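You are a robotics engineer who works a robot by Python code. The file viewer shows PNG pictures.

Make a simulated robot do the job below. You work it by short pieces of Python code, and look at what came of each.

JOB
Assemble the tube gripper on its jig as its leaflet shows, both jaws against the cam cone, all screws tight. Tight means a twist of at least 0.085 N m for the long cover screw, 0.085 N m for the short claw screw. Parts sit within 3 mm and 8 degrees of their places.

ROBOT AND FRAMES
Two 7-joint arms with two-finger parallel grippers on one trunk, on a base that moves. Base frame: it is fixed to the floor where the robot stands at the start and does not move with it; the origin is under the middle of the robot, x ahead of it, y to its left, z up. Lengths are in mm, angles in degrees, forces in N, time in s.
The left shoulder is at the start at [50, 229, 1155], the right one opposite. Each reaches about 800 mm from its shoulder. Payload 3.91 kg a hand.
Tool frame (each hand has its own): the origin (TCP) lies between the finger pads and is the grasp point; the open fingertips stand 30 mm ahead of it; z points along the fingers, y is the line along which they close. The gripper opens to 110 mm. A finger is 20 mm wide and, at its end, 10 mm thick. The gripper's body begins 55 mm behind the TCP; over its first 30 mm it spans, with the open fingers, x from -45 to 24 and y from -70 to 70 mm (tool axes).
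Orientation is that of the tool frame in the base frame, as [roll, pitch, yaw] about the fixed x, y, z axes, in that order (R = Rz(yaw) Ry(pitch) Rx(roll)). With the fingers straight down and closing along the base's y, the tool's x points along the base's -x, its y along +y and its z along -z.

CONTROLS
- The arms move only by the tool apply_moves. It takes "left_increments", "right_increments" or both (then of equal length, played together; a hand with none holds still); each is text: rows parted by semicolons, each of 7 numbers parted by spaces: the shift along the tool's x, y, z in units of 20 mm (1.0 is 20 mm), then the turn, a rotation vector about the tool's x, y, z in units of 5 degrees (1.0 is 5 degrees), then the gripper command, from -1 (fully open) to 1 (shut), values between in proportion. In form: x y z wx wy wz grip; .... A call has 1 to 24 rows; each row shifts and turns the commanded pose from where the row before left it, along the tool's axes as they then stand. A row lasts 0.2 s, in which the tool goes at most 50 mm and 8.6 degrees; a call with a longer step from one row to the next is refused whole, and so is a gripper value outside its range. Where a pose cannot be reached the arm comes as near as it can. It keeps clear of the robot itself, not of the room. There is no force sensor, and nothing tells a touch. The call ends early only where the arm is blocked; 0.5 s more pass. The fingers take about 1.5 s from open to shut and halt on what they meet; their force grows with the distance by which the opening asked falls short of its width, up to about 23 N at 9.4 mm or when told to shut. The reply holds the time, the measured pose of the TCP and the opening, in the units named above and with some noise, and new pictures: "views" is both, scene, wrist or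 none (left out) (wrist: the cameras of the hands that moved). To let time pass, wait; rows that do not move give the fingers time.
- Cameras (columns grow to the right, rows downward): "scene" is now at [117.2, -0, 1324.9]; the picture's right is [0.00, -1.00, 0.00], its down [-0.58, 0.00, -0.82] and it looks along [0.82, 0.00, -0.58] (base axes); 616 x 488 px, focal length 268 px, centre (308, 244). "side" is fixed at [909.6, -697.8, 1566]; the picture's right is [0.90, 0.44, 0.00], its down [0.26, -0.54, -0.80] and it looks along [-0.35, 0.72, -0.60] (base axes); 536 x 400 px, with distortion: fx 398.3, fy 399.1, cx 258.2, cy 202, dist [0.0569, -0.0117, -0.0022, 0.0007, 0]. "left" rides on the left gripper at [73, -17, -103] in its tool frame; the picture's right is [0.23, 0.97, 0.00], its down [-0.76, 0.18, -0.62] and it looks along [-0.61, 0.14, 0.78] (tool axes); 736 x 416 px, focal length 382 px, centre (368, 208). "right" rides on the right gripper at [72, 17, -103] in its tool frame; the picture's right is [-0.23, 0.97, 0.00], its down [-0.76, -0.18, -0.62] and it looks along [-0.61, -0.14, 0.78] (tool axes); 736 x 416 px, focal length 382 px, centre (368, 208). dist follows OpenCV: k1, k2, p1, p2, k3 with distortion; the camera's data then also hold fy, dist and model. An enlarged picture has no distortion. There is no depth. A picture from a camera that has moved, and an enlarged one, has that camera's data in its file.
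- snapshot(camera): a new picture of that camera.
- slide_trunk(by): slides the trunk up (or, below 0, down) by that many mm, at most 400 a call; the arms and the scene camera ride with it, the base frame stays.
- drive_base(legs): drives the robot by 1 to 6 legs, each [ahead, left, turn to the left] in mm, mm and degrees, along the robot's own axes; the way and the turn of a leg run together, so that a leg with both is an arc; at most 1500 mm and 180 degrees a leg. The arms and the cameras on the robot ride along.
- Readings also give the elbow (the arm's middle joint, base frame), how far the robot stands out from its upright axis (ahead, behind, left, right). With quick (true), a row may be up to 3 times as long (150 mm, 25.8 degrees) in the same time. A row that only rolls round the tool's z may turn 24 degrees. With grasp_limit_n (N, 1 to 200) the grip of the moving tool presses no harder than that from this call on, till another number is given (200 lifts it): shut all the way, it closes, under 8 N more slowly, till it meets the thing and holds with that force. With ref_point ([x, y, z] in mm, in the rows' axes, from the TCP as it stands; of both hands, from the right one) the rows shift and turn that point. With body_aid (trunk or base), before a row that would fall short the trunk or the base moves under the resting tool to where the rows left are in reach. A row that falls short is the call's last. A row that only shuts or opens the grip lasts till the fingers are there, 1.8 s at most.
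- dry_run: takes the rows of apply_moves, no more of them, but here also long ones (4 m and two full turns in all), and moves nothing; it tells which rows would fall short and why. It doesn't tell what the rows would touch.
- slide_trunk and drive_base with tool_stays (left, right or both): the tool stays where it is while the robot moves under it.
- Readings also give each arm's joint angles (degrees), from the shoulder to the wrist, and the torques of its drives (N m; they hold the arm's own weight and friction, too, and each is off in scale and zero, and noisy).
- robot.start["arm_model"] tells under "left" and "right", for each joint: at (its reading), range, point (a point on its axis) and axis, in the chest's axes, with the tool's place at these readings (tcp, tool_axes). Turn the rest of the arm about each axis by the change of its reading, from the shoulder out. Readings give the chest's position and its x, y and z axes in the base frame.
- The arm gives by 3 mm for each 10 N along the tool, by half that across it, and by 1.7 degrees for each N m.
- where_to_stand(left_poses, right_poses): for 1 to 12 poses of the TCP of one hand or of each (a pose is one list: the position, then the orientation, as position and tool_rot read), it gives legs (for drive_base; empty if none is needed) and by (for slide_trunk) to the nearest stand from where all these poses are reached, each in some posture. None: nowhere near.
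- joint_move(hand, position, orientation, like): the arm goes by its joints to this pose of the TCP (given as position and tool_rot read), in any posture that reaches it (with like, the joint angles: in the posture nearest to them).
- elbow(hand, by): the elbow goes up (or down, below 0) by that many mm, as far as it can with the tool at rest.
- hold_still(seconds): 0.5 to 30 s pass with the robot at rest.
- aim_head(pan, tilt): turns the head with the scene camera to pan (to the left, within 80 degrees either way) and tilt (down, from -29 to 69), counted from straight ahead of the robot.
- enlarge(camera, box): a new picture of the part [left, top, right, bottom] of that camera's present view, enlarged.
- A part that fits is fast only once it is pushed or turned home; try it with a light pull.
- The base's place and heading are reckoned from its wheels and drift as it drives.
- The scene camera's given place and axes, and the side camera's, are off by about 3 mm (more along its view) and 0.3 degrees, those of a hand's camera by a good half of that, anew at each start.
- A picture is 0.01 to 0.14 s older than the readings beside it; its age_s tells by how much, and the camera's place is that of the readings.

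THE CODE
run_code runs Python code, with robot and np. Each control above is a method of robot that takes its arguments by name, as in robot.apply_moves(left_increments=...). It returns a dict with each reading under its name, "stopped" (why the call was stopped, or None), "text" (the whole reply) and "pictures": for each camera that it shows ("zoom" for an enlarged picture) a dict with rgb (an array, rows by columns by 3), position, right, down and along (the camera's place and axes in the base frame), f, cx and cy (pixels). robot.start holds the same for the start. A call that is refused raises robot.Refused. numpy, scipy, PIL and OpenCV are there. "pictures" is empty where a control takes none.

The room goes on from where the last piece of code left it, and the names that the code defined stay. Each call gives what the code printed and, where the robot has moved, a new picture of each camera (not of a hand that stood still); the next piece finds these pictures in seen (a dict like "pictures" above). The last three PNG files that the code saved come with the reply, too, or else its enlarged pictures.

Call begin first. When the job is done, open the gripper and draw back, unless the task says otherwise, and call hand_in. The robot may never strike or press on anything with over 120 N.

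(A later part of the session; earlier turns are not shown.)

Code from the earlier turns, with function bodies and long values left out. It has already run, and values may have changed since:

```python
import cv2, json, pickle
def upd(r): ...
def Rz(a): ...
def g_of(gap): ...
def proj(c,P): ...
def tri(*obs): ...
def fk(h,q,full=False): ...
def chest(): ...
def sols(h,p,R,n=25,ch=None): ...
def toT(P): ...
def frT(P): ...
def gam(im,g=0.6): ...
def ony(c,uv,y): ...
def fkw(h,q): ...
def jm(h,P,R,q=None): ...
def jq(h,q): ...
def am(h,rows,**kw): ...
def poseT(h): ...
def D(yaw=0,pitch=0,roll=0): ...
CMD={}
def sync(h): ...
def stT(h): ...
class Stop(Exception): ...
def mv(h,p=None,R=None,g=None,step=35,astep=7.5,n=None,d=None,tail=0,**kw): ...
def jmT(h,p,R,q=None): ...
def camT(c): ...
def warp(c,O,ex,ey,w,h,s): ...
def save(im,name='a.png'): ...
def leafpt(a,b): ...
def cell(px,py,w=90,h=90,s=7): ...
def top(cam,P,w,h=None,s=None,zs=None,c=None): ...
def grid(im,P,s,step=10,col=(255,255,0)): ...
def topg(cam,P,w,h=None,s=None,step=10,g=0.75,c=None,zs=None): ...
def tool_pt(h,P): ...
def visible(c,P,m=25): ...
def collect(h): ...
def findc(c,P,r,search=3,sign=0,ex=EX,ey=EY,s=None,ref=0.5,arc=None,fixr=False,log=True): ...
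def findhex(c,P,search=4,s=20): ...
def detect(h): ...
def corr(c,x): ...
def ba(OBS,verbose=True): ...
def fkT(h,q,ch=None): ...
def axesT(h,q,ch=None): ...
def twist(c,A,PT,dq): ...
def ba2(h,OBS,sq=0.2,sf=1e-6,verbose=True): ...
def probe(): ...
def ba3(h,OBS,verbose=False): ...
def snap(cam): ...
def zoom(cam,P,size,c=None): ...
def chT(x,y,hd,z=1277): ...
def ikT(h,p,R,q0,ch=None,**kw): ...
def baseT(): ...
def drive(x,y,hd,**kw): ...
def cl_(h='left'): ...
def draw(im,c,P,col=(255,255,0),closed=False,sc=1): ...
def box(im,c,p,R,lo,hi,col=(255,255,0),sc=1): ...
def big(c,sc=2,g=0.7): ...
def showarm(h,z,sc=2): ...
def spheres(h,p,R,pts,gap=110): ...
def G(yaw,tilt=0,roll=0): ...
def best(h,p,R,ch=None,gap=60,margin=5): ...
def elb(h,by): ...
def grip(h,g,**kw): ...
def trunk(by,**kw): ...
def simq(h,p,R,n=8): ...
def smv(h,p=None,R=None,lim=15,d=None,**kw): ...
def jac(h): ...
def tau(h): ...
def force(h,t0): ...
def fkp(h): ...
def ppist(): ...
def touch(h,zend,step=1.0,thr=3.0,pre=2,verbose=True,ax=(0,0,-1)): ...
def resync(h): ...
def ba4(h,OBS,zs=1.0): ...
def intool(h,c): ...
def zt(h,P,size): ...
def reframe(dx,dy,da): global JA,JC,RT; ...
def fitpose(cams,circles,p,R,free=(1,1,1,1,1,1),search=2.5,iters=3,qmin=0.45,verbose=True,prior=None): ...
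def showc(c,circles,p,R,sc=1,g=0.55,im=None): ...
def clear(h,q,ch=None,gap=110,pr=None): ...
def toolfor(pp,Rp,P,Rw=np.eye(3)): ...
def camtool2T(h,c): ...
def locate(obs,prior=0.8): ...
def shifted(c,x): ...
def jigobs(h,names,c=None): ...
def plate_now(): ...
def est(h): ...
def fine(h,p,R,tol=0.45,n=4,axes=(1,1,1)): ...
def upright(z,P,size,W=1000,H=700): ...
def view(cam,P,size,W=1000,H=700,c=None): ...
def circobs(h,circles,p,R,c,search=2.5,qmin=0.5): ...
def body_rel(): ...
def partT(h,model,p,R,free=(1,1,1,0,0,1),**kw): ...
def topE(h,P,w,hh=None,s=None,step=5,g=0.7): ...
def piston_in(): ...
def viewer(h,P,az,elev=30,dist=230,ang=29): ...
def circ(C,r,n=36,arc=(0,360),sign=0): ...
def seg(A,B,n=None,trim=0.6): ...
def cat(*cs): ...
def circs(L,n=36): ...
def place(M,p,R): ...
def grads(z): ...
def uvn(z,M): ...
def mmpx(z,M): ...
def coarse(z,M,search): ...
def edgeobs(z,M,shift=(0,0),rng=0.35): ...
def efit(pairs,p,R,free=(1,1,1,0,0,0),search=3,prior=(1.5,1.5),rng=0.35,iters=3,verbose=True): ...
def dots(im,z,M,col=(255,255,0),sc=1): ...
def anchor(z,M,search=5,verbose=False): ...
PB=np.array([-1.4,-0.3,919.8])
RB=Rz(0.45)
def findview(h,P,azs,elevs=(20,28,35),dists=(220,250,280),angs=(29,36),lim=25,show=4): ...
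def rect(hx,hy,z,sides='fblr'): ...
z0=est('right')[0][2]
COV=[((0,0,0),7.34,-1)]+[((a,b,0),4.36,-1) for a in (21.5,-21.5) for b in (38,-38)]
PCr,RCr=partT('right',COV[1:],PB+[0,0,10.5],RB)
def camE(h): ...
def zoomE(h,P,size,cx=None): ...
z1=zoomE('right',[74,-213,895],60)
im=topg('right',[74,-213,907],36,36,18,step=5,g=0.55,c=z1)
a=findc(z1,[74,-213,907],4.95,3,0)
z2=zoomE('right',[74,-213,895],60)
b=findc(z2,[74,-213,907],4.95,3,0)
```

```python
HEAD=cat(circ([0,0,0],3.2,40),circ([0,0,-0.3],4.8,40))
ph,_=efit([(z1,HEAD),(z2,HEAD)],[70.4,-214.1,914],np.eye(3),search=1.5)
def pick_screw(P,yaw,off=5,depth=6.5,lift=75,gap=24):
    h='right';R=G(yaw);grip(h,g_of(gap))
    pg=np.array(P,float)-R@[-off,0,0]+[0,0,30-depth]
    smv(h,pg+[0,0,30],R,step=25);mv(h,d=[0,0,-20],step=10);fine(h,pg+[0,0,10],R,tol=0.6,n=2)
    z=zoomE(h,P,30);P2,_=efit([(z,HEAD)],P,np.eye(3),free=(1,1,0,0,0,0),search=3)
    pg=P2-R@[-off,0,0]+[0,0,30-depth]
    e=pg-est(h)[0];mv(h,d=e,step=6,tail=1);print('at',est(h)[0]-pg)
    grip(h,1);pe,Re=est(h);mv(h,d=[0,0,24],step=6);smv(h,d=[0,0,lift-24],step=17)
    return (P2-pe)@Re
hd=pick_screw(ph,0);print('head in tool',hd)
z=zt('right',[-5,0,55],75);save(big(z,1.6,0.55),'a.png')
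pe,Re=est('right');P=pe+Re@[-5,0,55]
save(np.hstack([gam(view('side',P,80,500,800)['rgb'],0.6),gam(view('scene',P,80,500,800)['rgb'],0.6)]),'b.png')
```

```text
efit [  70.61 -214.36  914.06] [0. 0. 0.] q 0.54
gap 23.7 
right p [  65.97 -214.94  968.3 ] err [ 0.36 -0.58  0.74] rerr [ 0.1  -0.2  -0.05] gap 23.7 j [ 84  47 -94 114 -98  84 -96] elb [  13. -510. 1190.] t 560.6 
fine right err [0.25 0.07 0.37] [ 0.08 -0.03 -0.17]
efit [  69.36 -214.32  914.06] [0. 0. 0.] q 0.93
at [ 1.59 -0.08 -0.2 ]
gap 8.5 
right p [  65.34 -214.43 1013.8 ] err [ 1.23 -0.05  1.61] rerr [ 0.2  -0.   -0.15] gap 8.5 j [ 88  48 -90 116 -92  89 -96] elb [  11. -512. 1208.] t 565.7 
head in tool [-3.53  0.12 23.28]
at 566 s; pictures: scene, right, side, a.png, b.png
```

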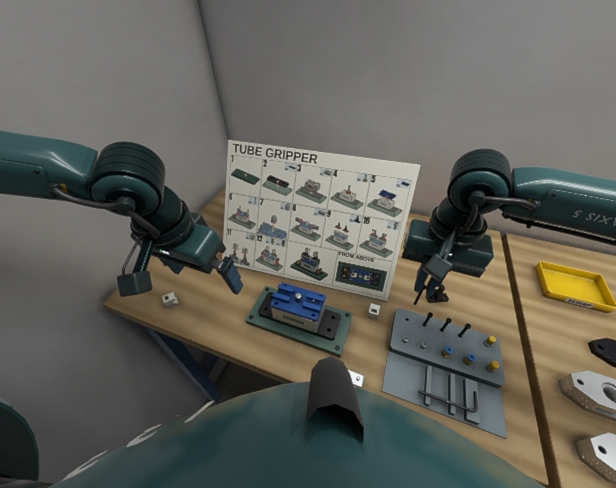

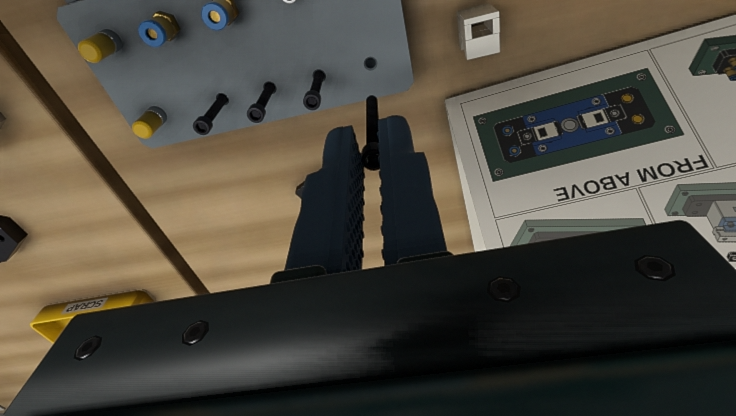

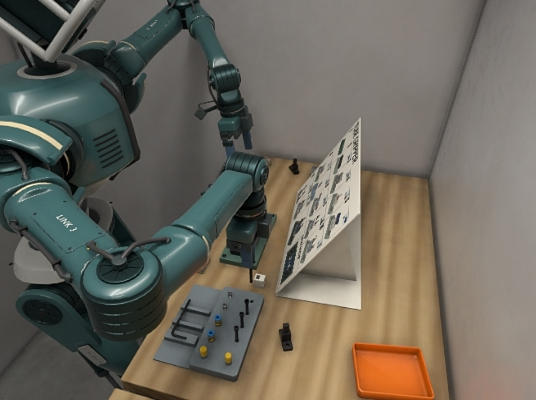

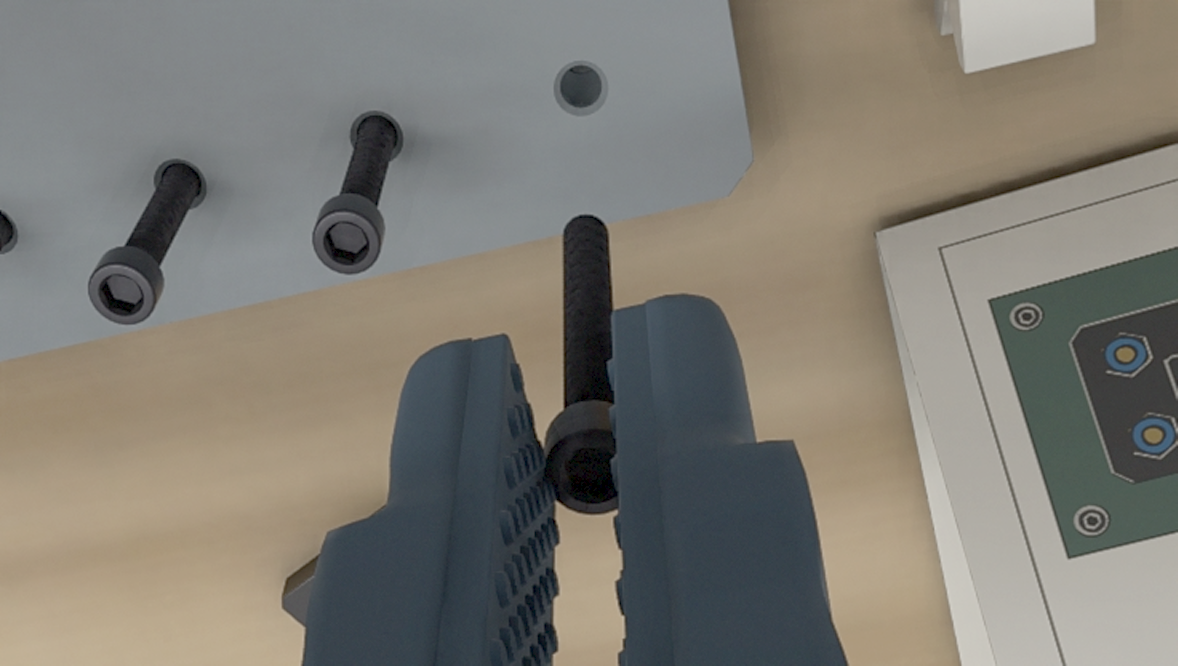

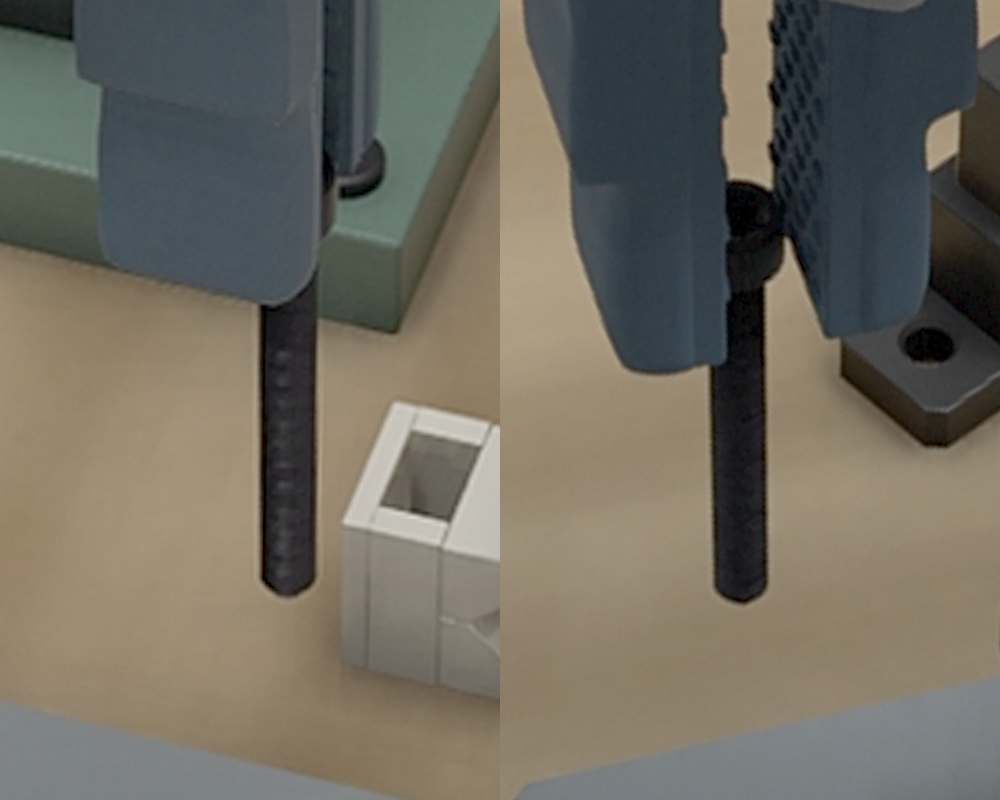

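```python
def cylM(z,A,B,r,tip=True,ch=0.0):
    "silhouette of the cylinder A->B seen from z, with the near rim at B"
    A=np.array(A,float);B=np.array(B,float);a=(B-A)/np.linalg.norm(B-A);v=z['position']-B;v-=a*(v@a);dd=np.linalg.norm(v);v/=dd;n=np.cross(a,v)
    k=r/dd;out=[seg(A+r*(s*n*np.sqrt(1-k*k)+k*v),B+r*(s*n*np.sqrt(1-k*k)+k*v),n=24,trim=0.2) for s in (-1,1)]
    if tip:
        th=np.radians(np.linspace(-70,70,24));out.append((B+r*(np.cos(th)[:,None]*v+np.sin(th)[:,None]*n),-np.sin(th)[:,None]*v+np.cos(th)[:,None]*n))
    return cat(*out)
RS=2.85
def tipfit(h,p0,free=(1,1,0,0,0,0),r=RS,L=12,search=4,size=30):
    z=zt(h,p0,size);M=cylM(z,np.array(p0)-[0,0,L],p0,r);M=(M[0]-p0,M[1])
    p,_=efit([(z,M)],p0,np.eye(3),free=free,search=search,prior=(5,1));return p,z,M
tp,z,M=tipfit('right',[-3.5,0,84],free=(0,1,1,0,0,0))
save(dots(big(z,1.2,0.5),z,place(M,tp,np.eye(3)),sc=1.2),'a.png')
smv('left',[-50,150,1040],G(110),lim=12);smv('left',[-20,160,1040],G(230,10))
pv,Rv=viewer('left',[0,0,935],270,30,290,30);print(pv);smv('left',pv,Rv)
save(gam(view('left',[0,0,935],70,1100,700)['rgb']),'b.png')
```

```text
efit [-3.5   0.19 78.22] [0. 0. 0.] q 1.00
left p [ -50.47  148.71 1038.2 ] err [-0.47 -1.29 -1.8 ] rerr [-0.35  0.09 -0.25] gap 109.9 j [ 122   49 -126  119  -76   71  -24] elb [-261.  342. 1321.] t 569.1 
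    {'leaf': (141, 'fing'), 'wallL': (39, 'upper'), 'wallB': (448, 'fing'), 'other': (227, 'cam/body')}
left p [ -17.64  160.29 1038.2 ] err [ 2.36  0.29 -1.8 ] rerr [-0.29  0.12 -0.03] gap 109.9 j [ 117   46 -124  105  -64   74   82] elb [-243.  338. 1310.] t 572.9 
    {'leaf': (127, 'fing'), 'wallL': (45, 'upper'), 'wallB': (413, 'cam'), 'other': (270, 'fing/body')}
[  17.1   136.29 1026.57]
left p [  18.45  136.41 1026.9 ] err [1.35 0.12 0.33] rerr [-0.3   0.26 -0.  ] gap 109.9 j [ 108   49 -120   97  -49   61  105] elb [-244.  349. 1276.] t 574.6 
    {'leaf': (76, 'fing'), 'wallL': (34, 'upper'), 'wallB': (376, 'fing'), 'other': (279, 'fing/body')}
at 575 s; pictures: scene, left, side, a.png, b.png
```

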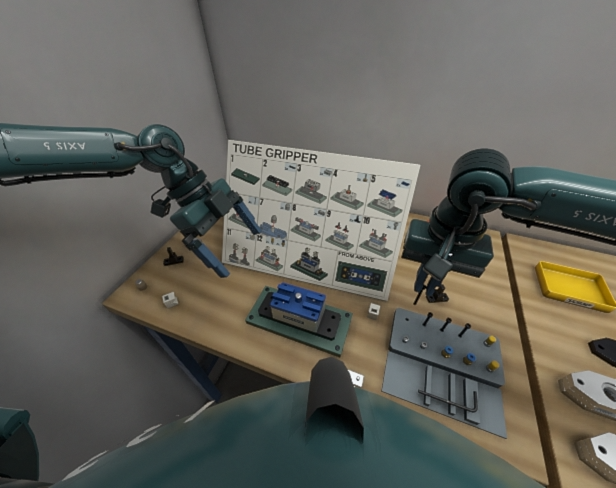

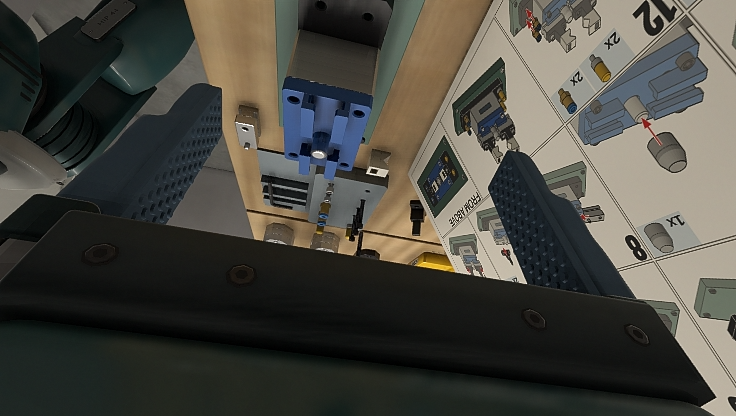

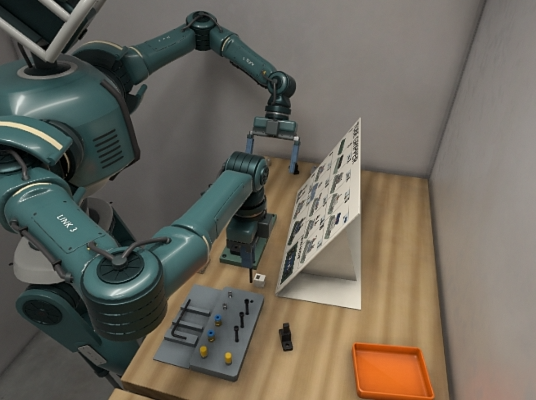

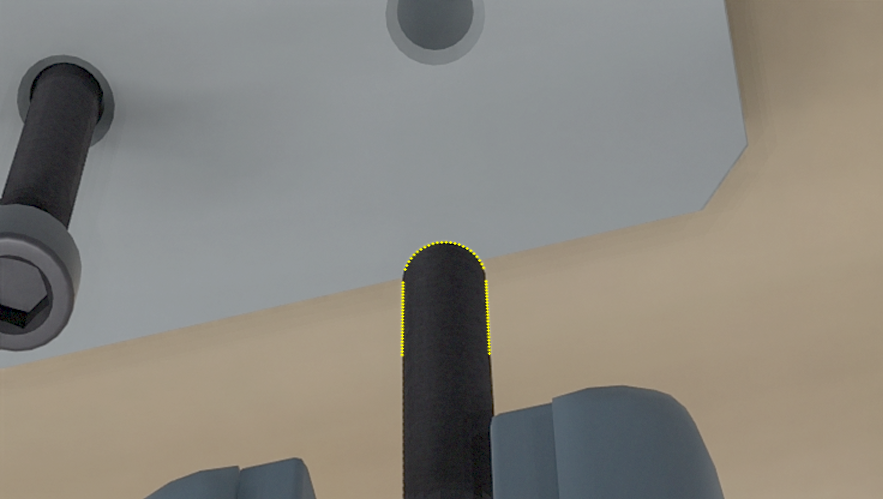

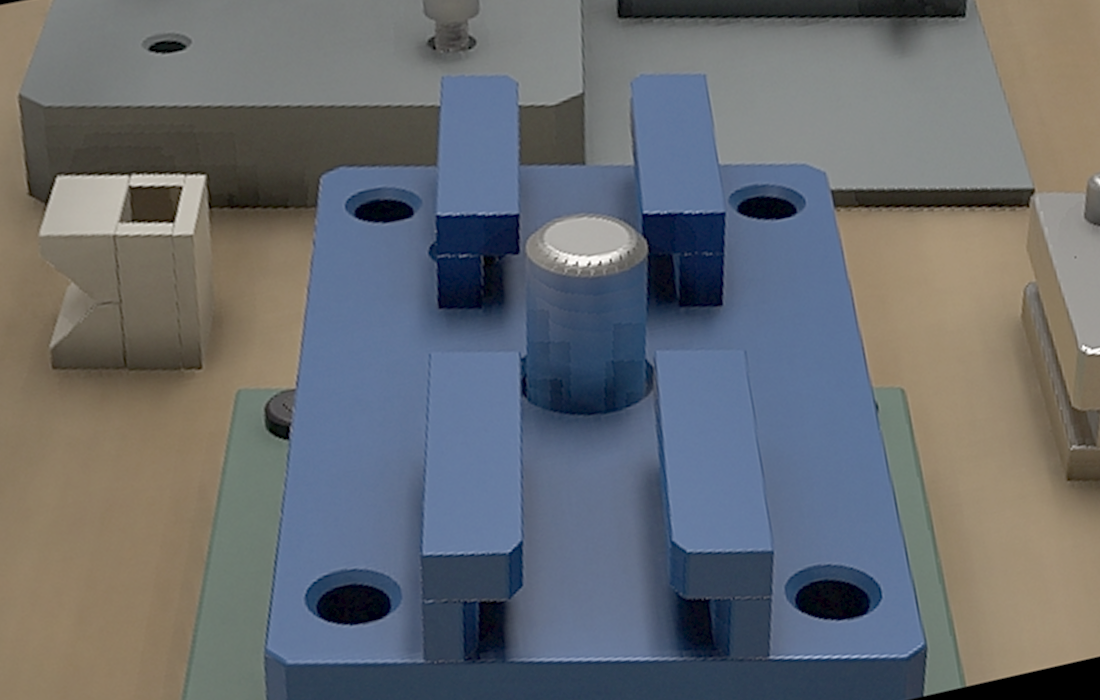

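```python
import inspect
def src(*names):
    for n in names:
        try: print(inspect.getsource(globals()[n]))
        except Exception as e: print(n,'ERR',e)
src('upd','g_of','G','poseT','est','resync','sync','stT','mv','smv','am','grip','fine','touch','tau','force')
```

```text
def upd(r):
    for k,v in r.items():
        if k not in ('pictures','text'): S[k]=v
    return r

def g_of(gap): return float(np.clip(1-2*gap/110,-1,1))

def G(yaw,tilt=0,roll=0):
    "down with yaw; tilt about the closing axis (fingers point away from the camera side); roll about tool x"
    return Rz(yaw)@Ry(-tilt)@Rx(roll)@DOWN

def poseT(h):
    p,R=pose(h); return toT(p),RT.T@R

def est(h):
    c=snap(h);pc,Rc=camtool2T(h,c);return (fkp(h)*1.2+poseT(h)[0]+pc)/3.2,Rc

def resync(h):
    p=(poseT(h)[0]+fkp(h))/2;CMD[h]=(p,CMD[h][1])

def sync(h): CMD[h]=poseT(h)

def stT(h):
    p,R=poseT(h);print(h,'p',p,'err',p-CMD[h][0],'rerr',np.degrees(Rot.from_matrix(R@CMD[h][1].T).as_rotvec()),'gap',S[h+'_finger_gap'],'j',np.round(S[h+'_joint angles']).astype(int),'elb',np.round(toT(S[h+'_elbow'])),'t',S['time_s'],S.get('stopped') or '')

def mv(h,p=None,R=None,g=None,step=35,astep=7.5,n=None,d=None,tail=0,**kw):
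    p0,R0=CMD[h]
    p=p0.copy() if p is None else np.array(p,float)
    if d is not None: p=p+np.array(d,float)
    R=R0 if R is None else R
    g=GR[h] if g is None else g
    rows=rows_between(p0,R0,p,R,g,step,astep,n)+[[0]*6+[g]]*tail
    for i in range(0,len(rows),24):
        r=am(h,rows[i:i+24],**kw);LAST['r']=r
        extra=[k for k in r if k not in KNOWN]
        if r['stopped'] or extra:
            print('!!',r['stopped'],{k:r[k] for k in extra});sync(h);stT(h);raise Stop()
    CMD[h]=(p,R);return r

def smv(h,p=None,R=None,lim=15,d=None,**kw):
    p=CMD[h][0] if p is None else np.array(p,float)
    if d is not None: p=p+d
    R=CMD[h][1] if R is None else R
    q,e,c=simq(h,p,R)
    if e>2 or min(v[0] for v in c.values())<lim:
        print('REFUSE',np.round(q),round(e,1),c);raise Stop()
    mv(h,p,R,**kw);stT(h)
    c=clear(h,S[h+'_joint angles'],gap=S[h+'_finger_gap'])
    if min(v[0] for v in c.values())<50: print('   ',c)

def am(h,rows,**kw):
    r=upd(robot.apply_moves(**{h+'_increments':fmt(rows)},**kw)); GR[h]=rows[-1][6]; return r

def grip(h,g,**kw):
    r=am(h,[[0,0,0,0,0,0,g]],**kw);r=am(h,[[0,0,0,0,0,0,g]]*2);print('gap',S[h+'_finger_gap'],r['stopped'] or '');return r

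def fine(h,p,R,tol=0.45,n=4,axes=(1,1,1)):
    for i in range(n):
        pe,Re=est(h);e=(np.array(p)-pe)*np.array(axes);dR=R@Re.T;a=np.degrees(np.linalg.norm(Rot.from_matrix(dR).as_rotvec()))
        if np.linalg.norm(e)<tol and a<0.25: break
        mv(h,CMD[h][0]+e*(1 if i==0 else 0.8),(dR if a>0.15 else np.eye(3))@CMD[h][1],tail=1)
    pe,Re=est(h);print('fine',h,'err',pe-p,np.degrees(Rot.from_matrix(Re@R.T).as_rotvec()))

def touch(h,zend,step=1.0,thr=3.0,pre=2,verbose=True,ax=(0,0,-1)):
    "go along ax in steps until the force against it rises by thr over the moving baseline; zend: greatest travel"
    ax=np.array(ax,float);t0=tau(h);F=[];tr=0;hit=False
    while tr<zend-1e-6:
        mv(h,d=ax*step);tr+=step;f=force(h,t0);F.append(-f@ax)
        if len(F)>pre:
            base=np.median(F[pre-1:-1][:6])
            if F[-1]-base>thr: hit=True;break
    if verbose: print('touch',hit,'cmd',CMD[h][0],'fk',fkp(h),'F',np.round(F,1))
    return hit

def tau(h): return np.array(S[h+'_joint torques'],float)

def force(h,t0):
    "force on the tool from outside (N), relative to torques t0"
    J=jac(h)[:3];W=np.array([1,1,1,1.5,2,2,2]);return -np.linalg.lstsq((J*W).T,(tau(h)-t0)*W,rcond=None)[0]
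at 575 s; pictures: none, as the robot has not moved
```

```python
stT('right');stT('left');print(tp)
def hole(i,j): return PCr+RCr@np.array([21.5*i,38*j,0.])
R=G(0);H=hole(-1,-1);pg=H-R@tp+[0,0,25]
print(pg)
smv('right',[pg[0],pg[1],1035],R,step=25)
smv('right',H-R@tp+[0,0,8],R,step=12)
def look2(H,size=45):
    zr=zoom('right',H+[0,0,4],size);zl=zoom('left',H+[0,0,4],size)
    return zr,zl
zr,zl=look2(H)
save(np.vstack([big(zr,1.4,0.6),big(zl,1.4,0.6)]))
```

```text
right p [  65.07 -214.19 1013.7 ] err [0.96 0.2  1.51] rerr [ 0.2  -0.   -0.15] gap 8.5 j [ 88  48 -90 116 -92  89 -96] elb [  13. -513. 1209.] t 574.6 
left p [  18.45  136.41 1026.9 ] err [1.35 0.12 0.33] rerr [-0.3   0.26 -0.  ] gap 109.9 j [ 108   49 -120   97  -49   61  105] elb [-244.  349. 1276.] t 574.6 
[-3.5   0.19 78.22]
[ -24.81  -38.9  1033.75]
right p [ -24.17  -38.36 1034.3 ] err [ 0.64  0.54 -0.7 ] rerr [ 0.2  -0.   -0.15] gap 8.5 j [ 90  13 -89 106 -90  91 -72] elb [  49. -328. 1222.] t 576.7 
right p [ -22.42  -39.45 1016.8 ] err [ 2.39 -0.55  0.05] rerr [ 0.2  -0.1  -0.15] gap 8.5 j [ 89  13 -90 105 -92  90 -72] elb [  46. -330. 1208.] t 577.5
at 578 s; pictures: scene, right, side, a.png
```

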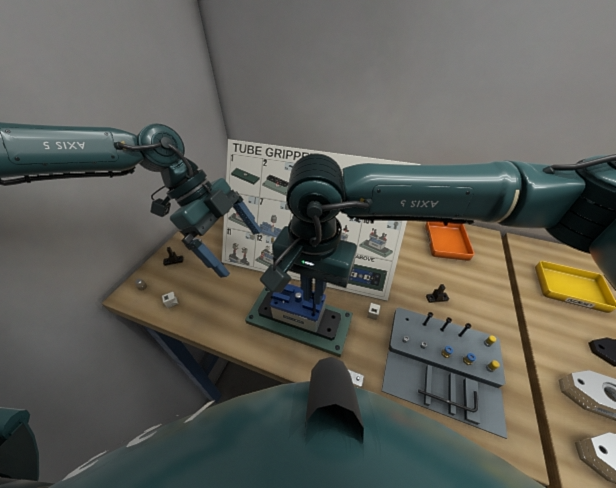

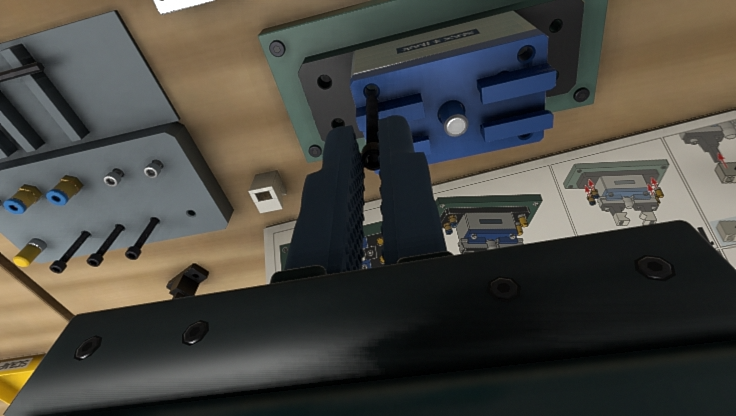

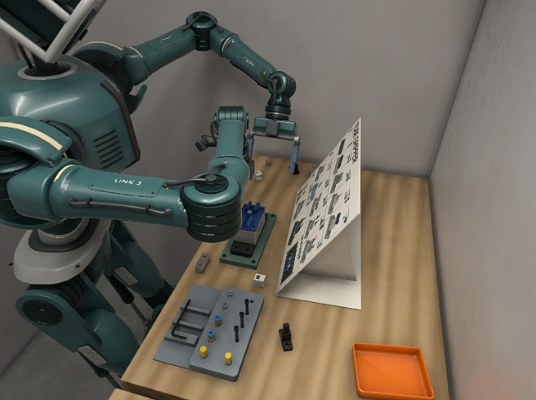

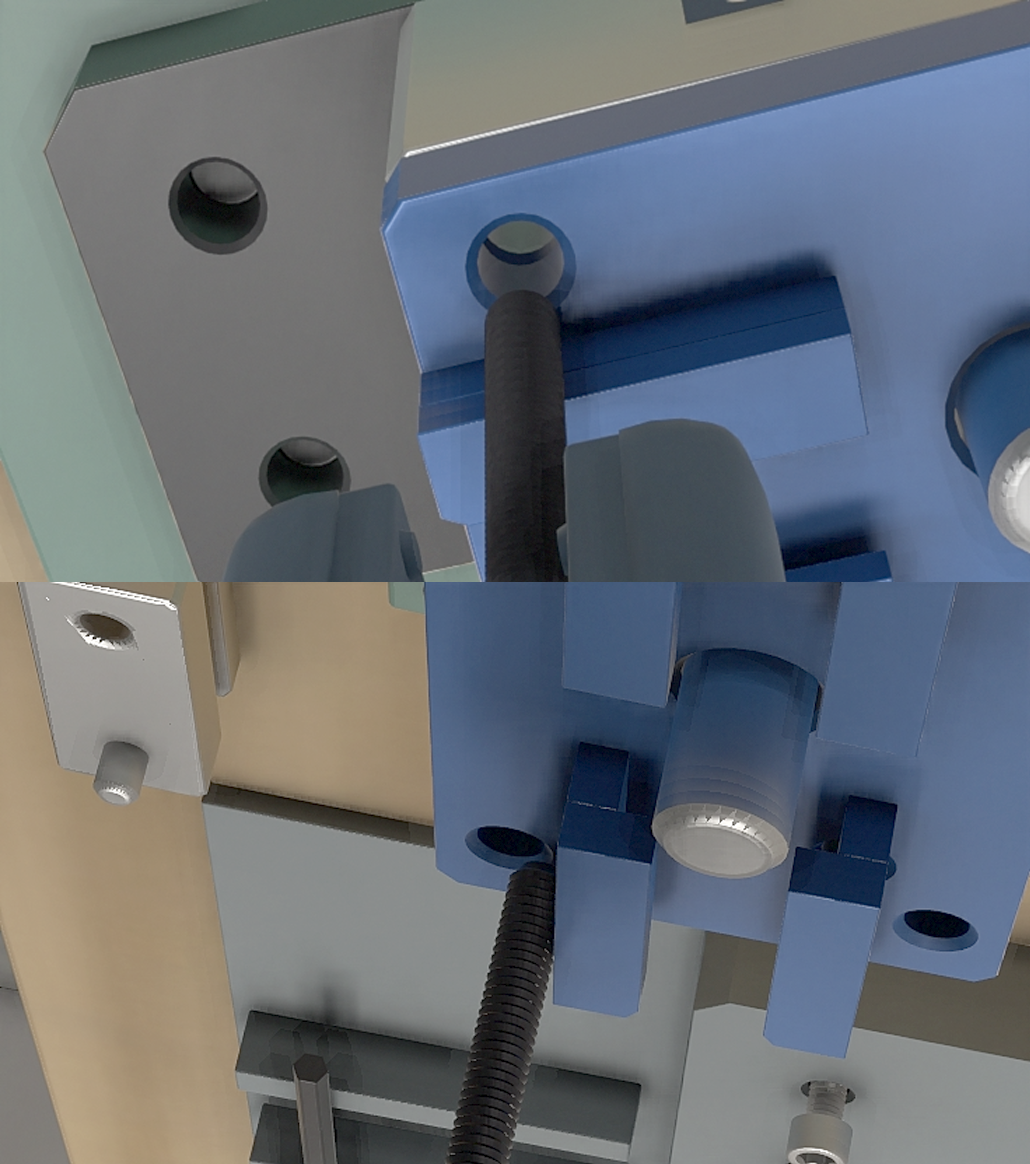

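```python
def rel_tip(H,tipT,r=RS,rh=4.36,L=22,cams=('right','left'),size=36,Mh=None,show=True,search=4,tip=True,ax=np.array([0,0,1.])):
    prs=[];ims=[]
    for cam in cams:
        z=zoomE(cam,H+[0,0,4],size)
        M=Mh if Mh is not None else circ(H,rh,48)
        z=anchor(z,M,search=search)
        Mc=cylM(z,tipT+ax*L,tipT,r,tip=tip);prs.append((z,(Mc[0]-tipT,Mc[1])))
        print(cam,'shift',z['shift'],'q %.2f'%z['q'])
    p,_=efit(prs,tipT,np.eye(3),search=3,prior=(3,1))
    if show:
        for z,M in prs:
            im=big(z,1.4,0.6);dots(im,z,place(M,p,np.eye(3)),sc=1.4);dots(im,z,Mh if Mh is not None else circ(H,rh,48),(255,0,0),sc=1.4);ims.append(im)
        save(np.vstack(ims))
    print('tip-H',p-H);return p
mv('right',d=[-2.5,0.3,0],tail=1)
pe,Re=est('right');t=pe+Re@tp;print(t-H)
p=rel_tip(H,t)
```

```text
[-0.81  0.52  8.52]
right shift [-0.67 -0.63 -0.48] q 0.81
left shift [0.93 1.62 0.58] q 0.81
efit [-20.68 -39.25 935.31] [0. 0. 0.] q 0.53
tip-H [ 0.63 -0.55  4.78]
at 578 s; pictures: scene, side, a.png
```

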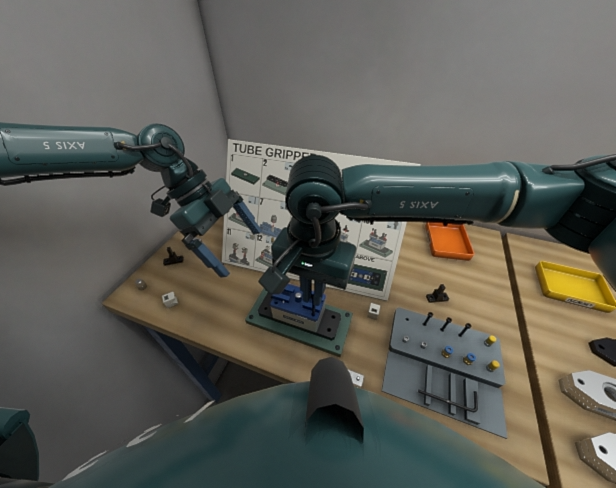

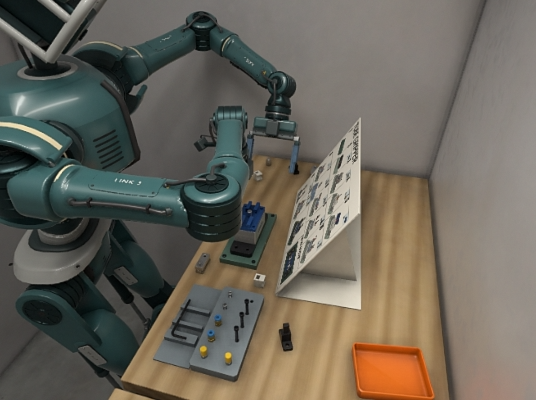

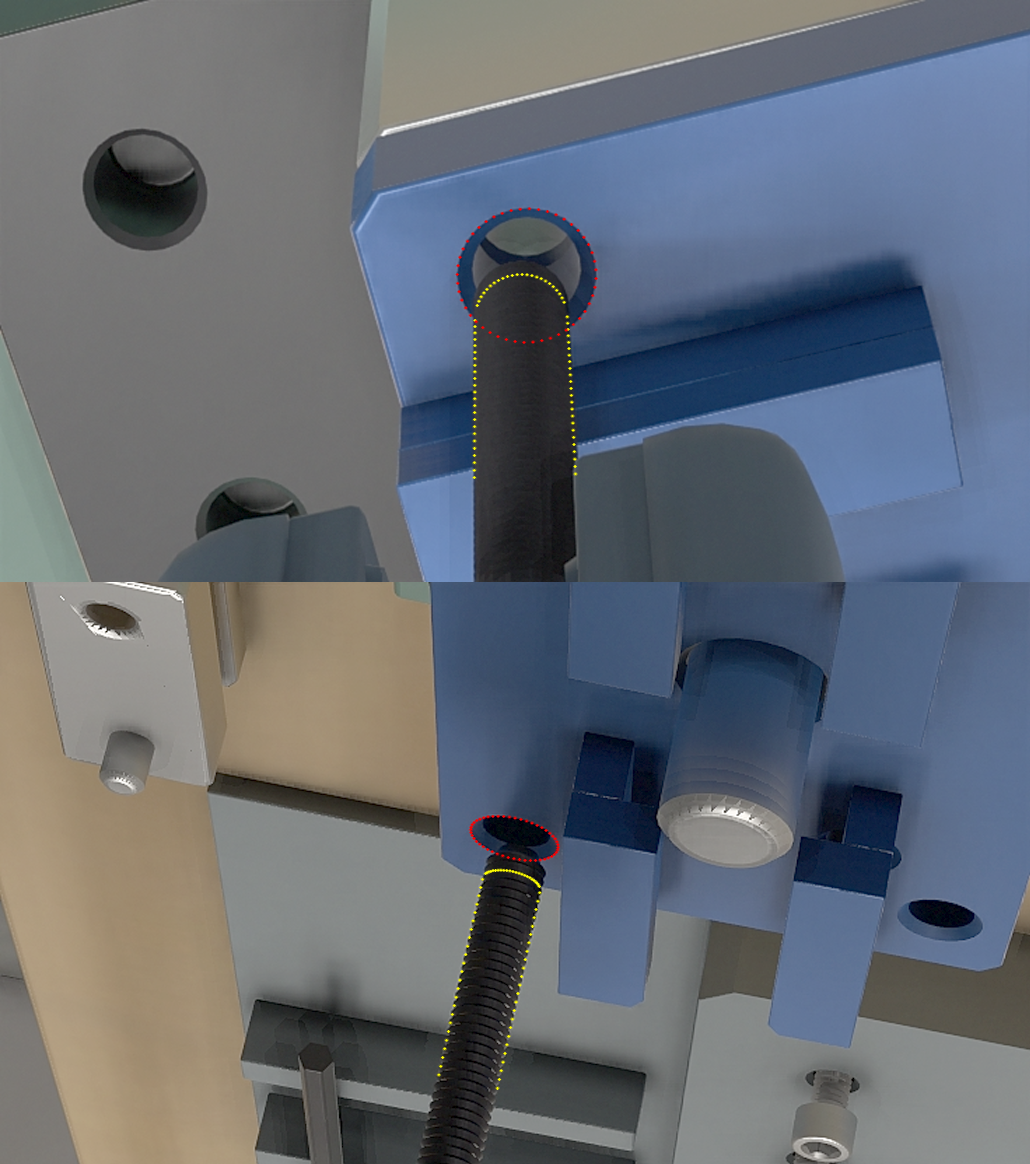

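```python
z=zoomE('left',H+[0,0,35],80);z=anchor(z,circs([(PCr+RCr@np.array(C),r,s) for C,r,s in COV[1:]]),search=5);print(z['shift'],z['q'])
im=grid(gam(warp(z,H+[0,0,35],[-1,0,0],[0,0,-1],50,90,11),0.6),np.zeros(3),11,1000) if False else gam(warp(z,H+[0,0,35],[-1,0,0],[0,0,-1],50,90,11),0.6)
im=np.ascontiguousarray(im)
for dz in range(0,80,10):
    v=int((45+35-dz)*11);cv2.line(im,(0,v),(550,v),(255,255,0),1);cv2.putText(im,str(dz),(2,v-2),0,0.5,(255,255,0))
cv2.line(im,(275,0),(275,990),(0,255,255),1)
save(im);print(est('right')[0]-H)
```

```text
[0.81 0.71 0.16] 0.3819444444444444
[-4.42  0.15 86.74]
at 578 s; pictures: a.png
```

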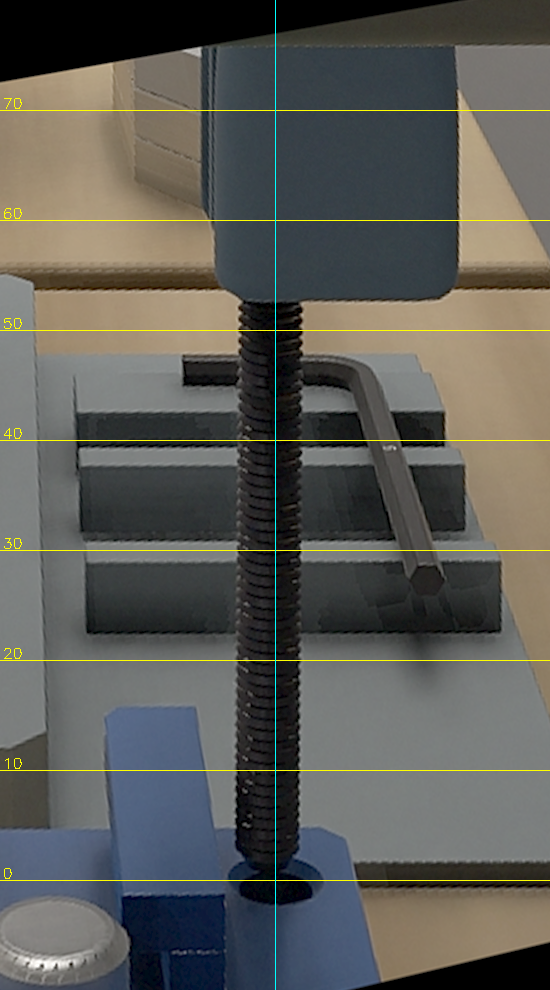

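```python
tp=np.array([-5,0.0,84.7])
mv('right',d=[-0.6,0.55,0],tail=1)
hit=touch('right',10,step=1.25,thr=4)
if not hit: hit=touch('right',28,step=2,thr=4)
stT('right');print(est('right')[0]-H)
def side(H,cam='left',ex=(-1,0,0),w=50,hh=70,zc=25,s=12,anch=True,z=None):
    if z is None:
        z=zoomE(cam,H+[0,0,zc],hh*0.95)
        if anch: z=anchor(z,circs([(PCr+RCr@np.array(C),r,s_) for C,r,s_ in COV[1:]]),search=4)
    im=np.ascontiguousarray(gam(warp(z,H+[0,0,zc],ex,[0,0,-1],w,hh,s),0.6))
    for dz in range(-20,100,5):
        v=int((hh/2+zc-dz)*s);cv2.line(im,(0,v),(int(w*s) if dz%10==0 else 40,v),(255,255,0),1);cv2.putText(im,str(dz),(2,v-2),0,0.5,(255,255,0))
    cv2.line(im,(int(w*s/2),0),(int(w*s/2),int(hh*s)),(0,255,255),1)
    return im
save(side(H))
```

```text
touch False cmd [ -27.91  -38.05 1006.75] fk [ -26.64  -38.63 1008.27] F [2.6 2.7 2.5 1.4 2.1 2.3 1.7 3.1]
touch False cmd [-27.91 -38.05 978.75] fk [-26.74 -39.43 979.64] F [-0.4 -1.4 -0.7 -1.1 -0.5 -1.5 -0.9 -2.1 -1.  -1.6 -1.9 -1.6 -1.4 -0.9]
right p [-26.99 -38.21 980.7 ] err [ 0.93 -0.17  1.95] rerr [ 0.2  -0.   -0.15] gap 8.5 j [ 85  13 -94 105 -96  86 -72] elb [  48. -331. 1190.] t 589.3 
[-5.61  0.04 49.52]
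at 589 s; pictures: scene, right, side, a.png
```

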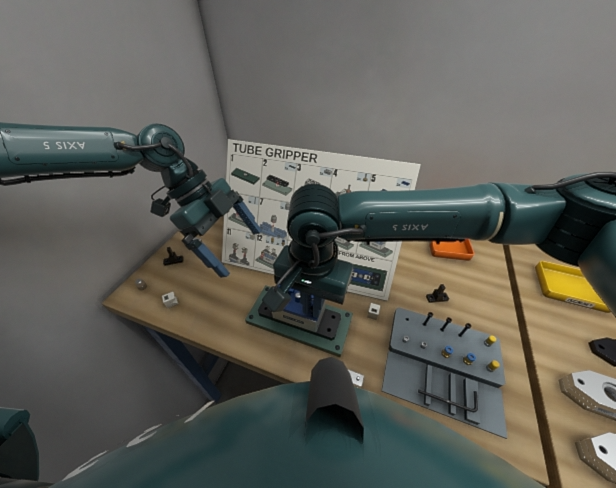

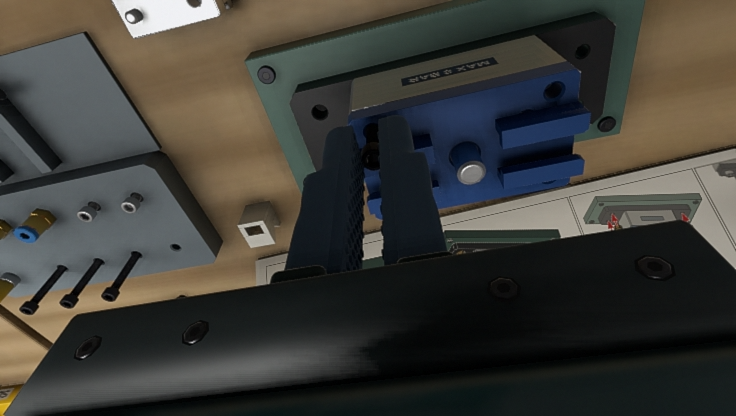

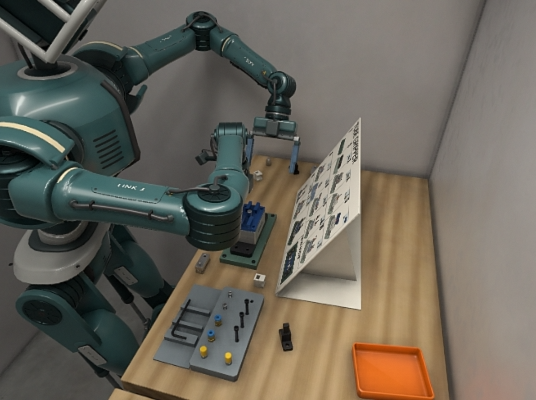

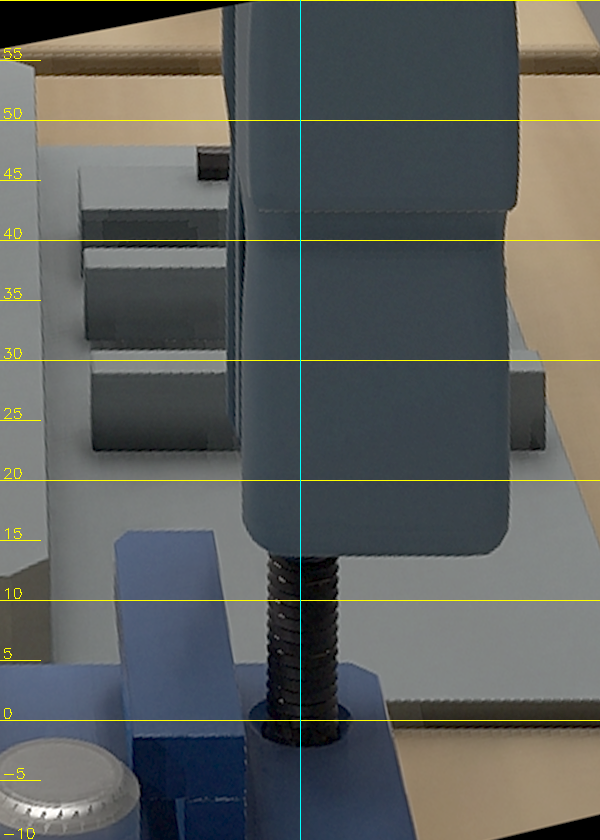

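```python
hit=touch('right',19,step=1.0,thr=3.5)
stT('right');print(est('right')[0]-H)
save(side(H))
```

```text
touch True cmd [-27.91 -38.05 962.75] fk [-27.32 -39.41 964.76] F [-0.2 -1.1 -0.9 -0.7 -0.4  0.  -0.1 -1.8 -0.3  0.4 -1.1 -0.4 -0.7 -2.1  0.   3.7]
right p [-27.74 -38.5  964.2 ] err [ 0.17 -0.45  1.45] rerr [-0.   -0.1  -0.05] gap 8.5 j [ 84  13 -95 105 -98  85 -72] elb [  46. -328. 1182.] t 596.3 
[-5.8  -0.12 34.4 ]
at 596 s; pictures: scene, right, side, a.png
```

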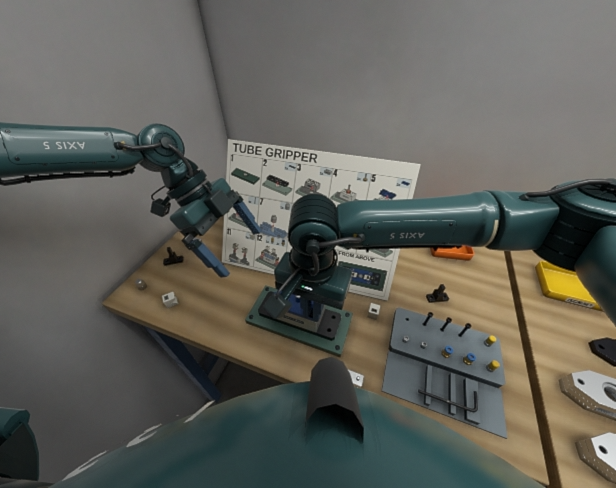

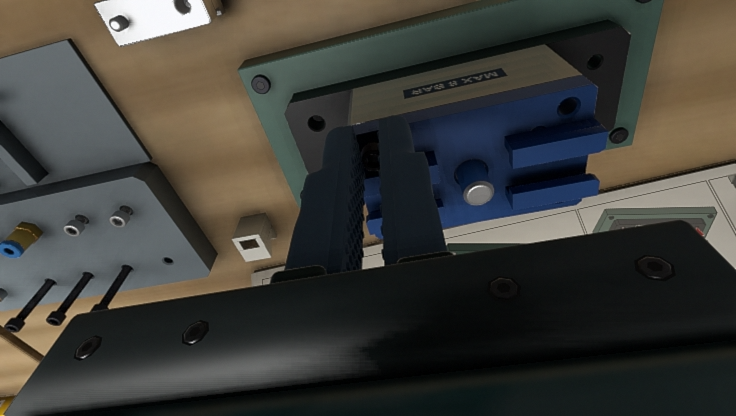

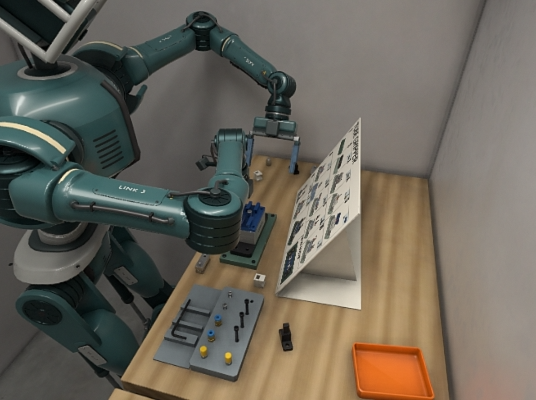

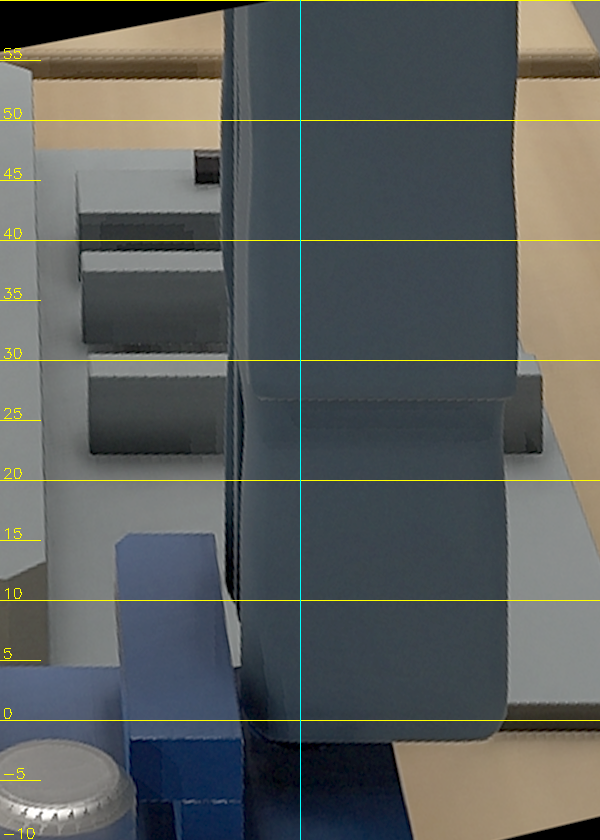

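```python
mv('right',d=[0,0,0.7])
grip('right',g_of(22))
mv('right',d=[0,0,20],step=10);smv('right',d=[0,0,20],step=20)
im=side(H,hh=40,zc=10,s=20)
zr=zoom('right',H+[0,0,10],30)
save(im);save(big(zr,1.4,0.5),'b.png')
```

```text
gap 22.4 
right p [ -28.69  -38.75 1005.7 ] err [-0.78 -0.71  2.25] rerr [ 0.   -0.1   0.05] gap 22.4 j [ 87  13 -92 106 -93  89 -71] elb [  47. -330. 1205.] t 599.5
at 600 s; pictures: scene, right, side, a.png, b.png
```

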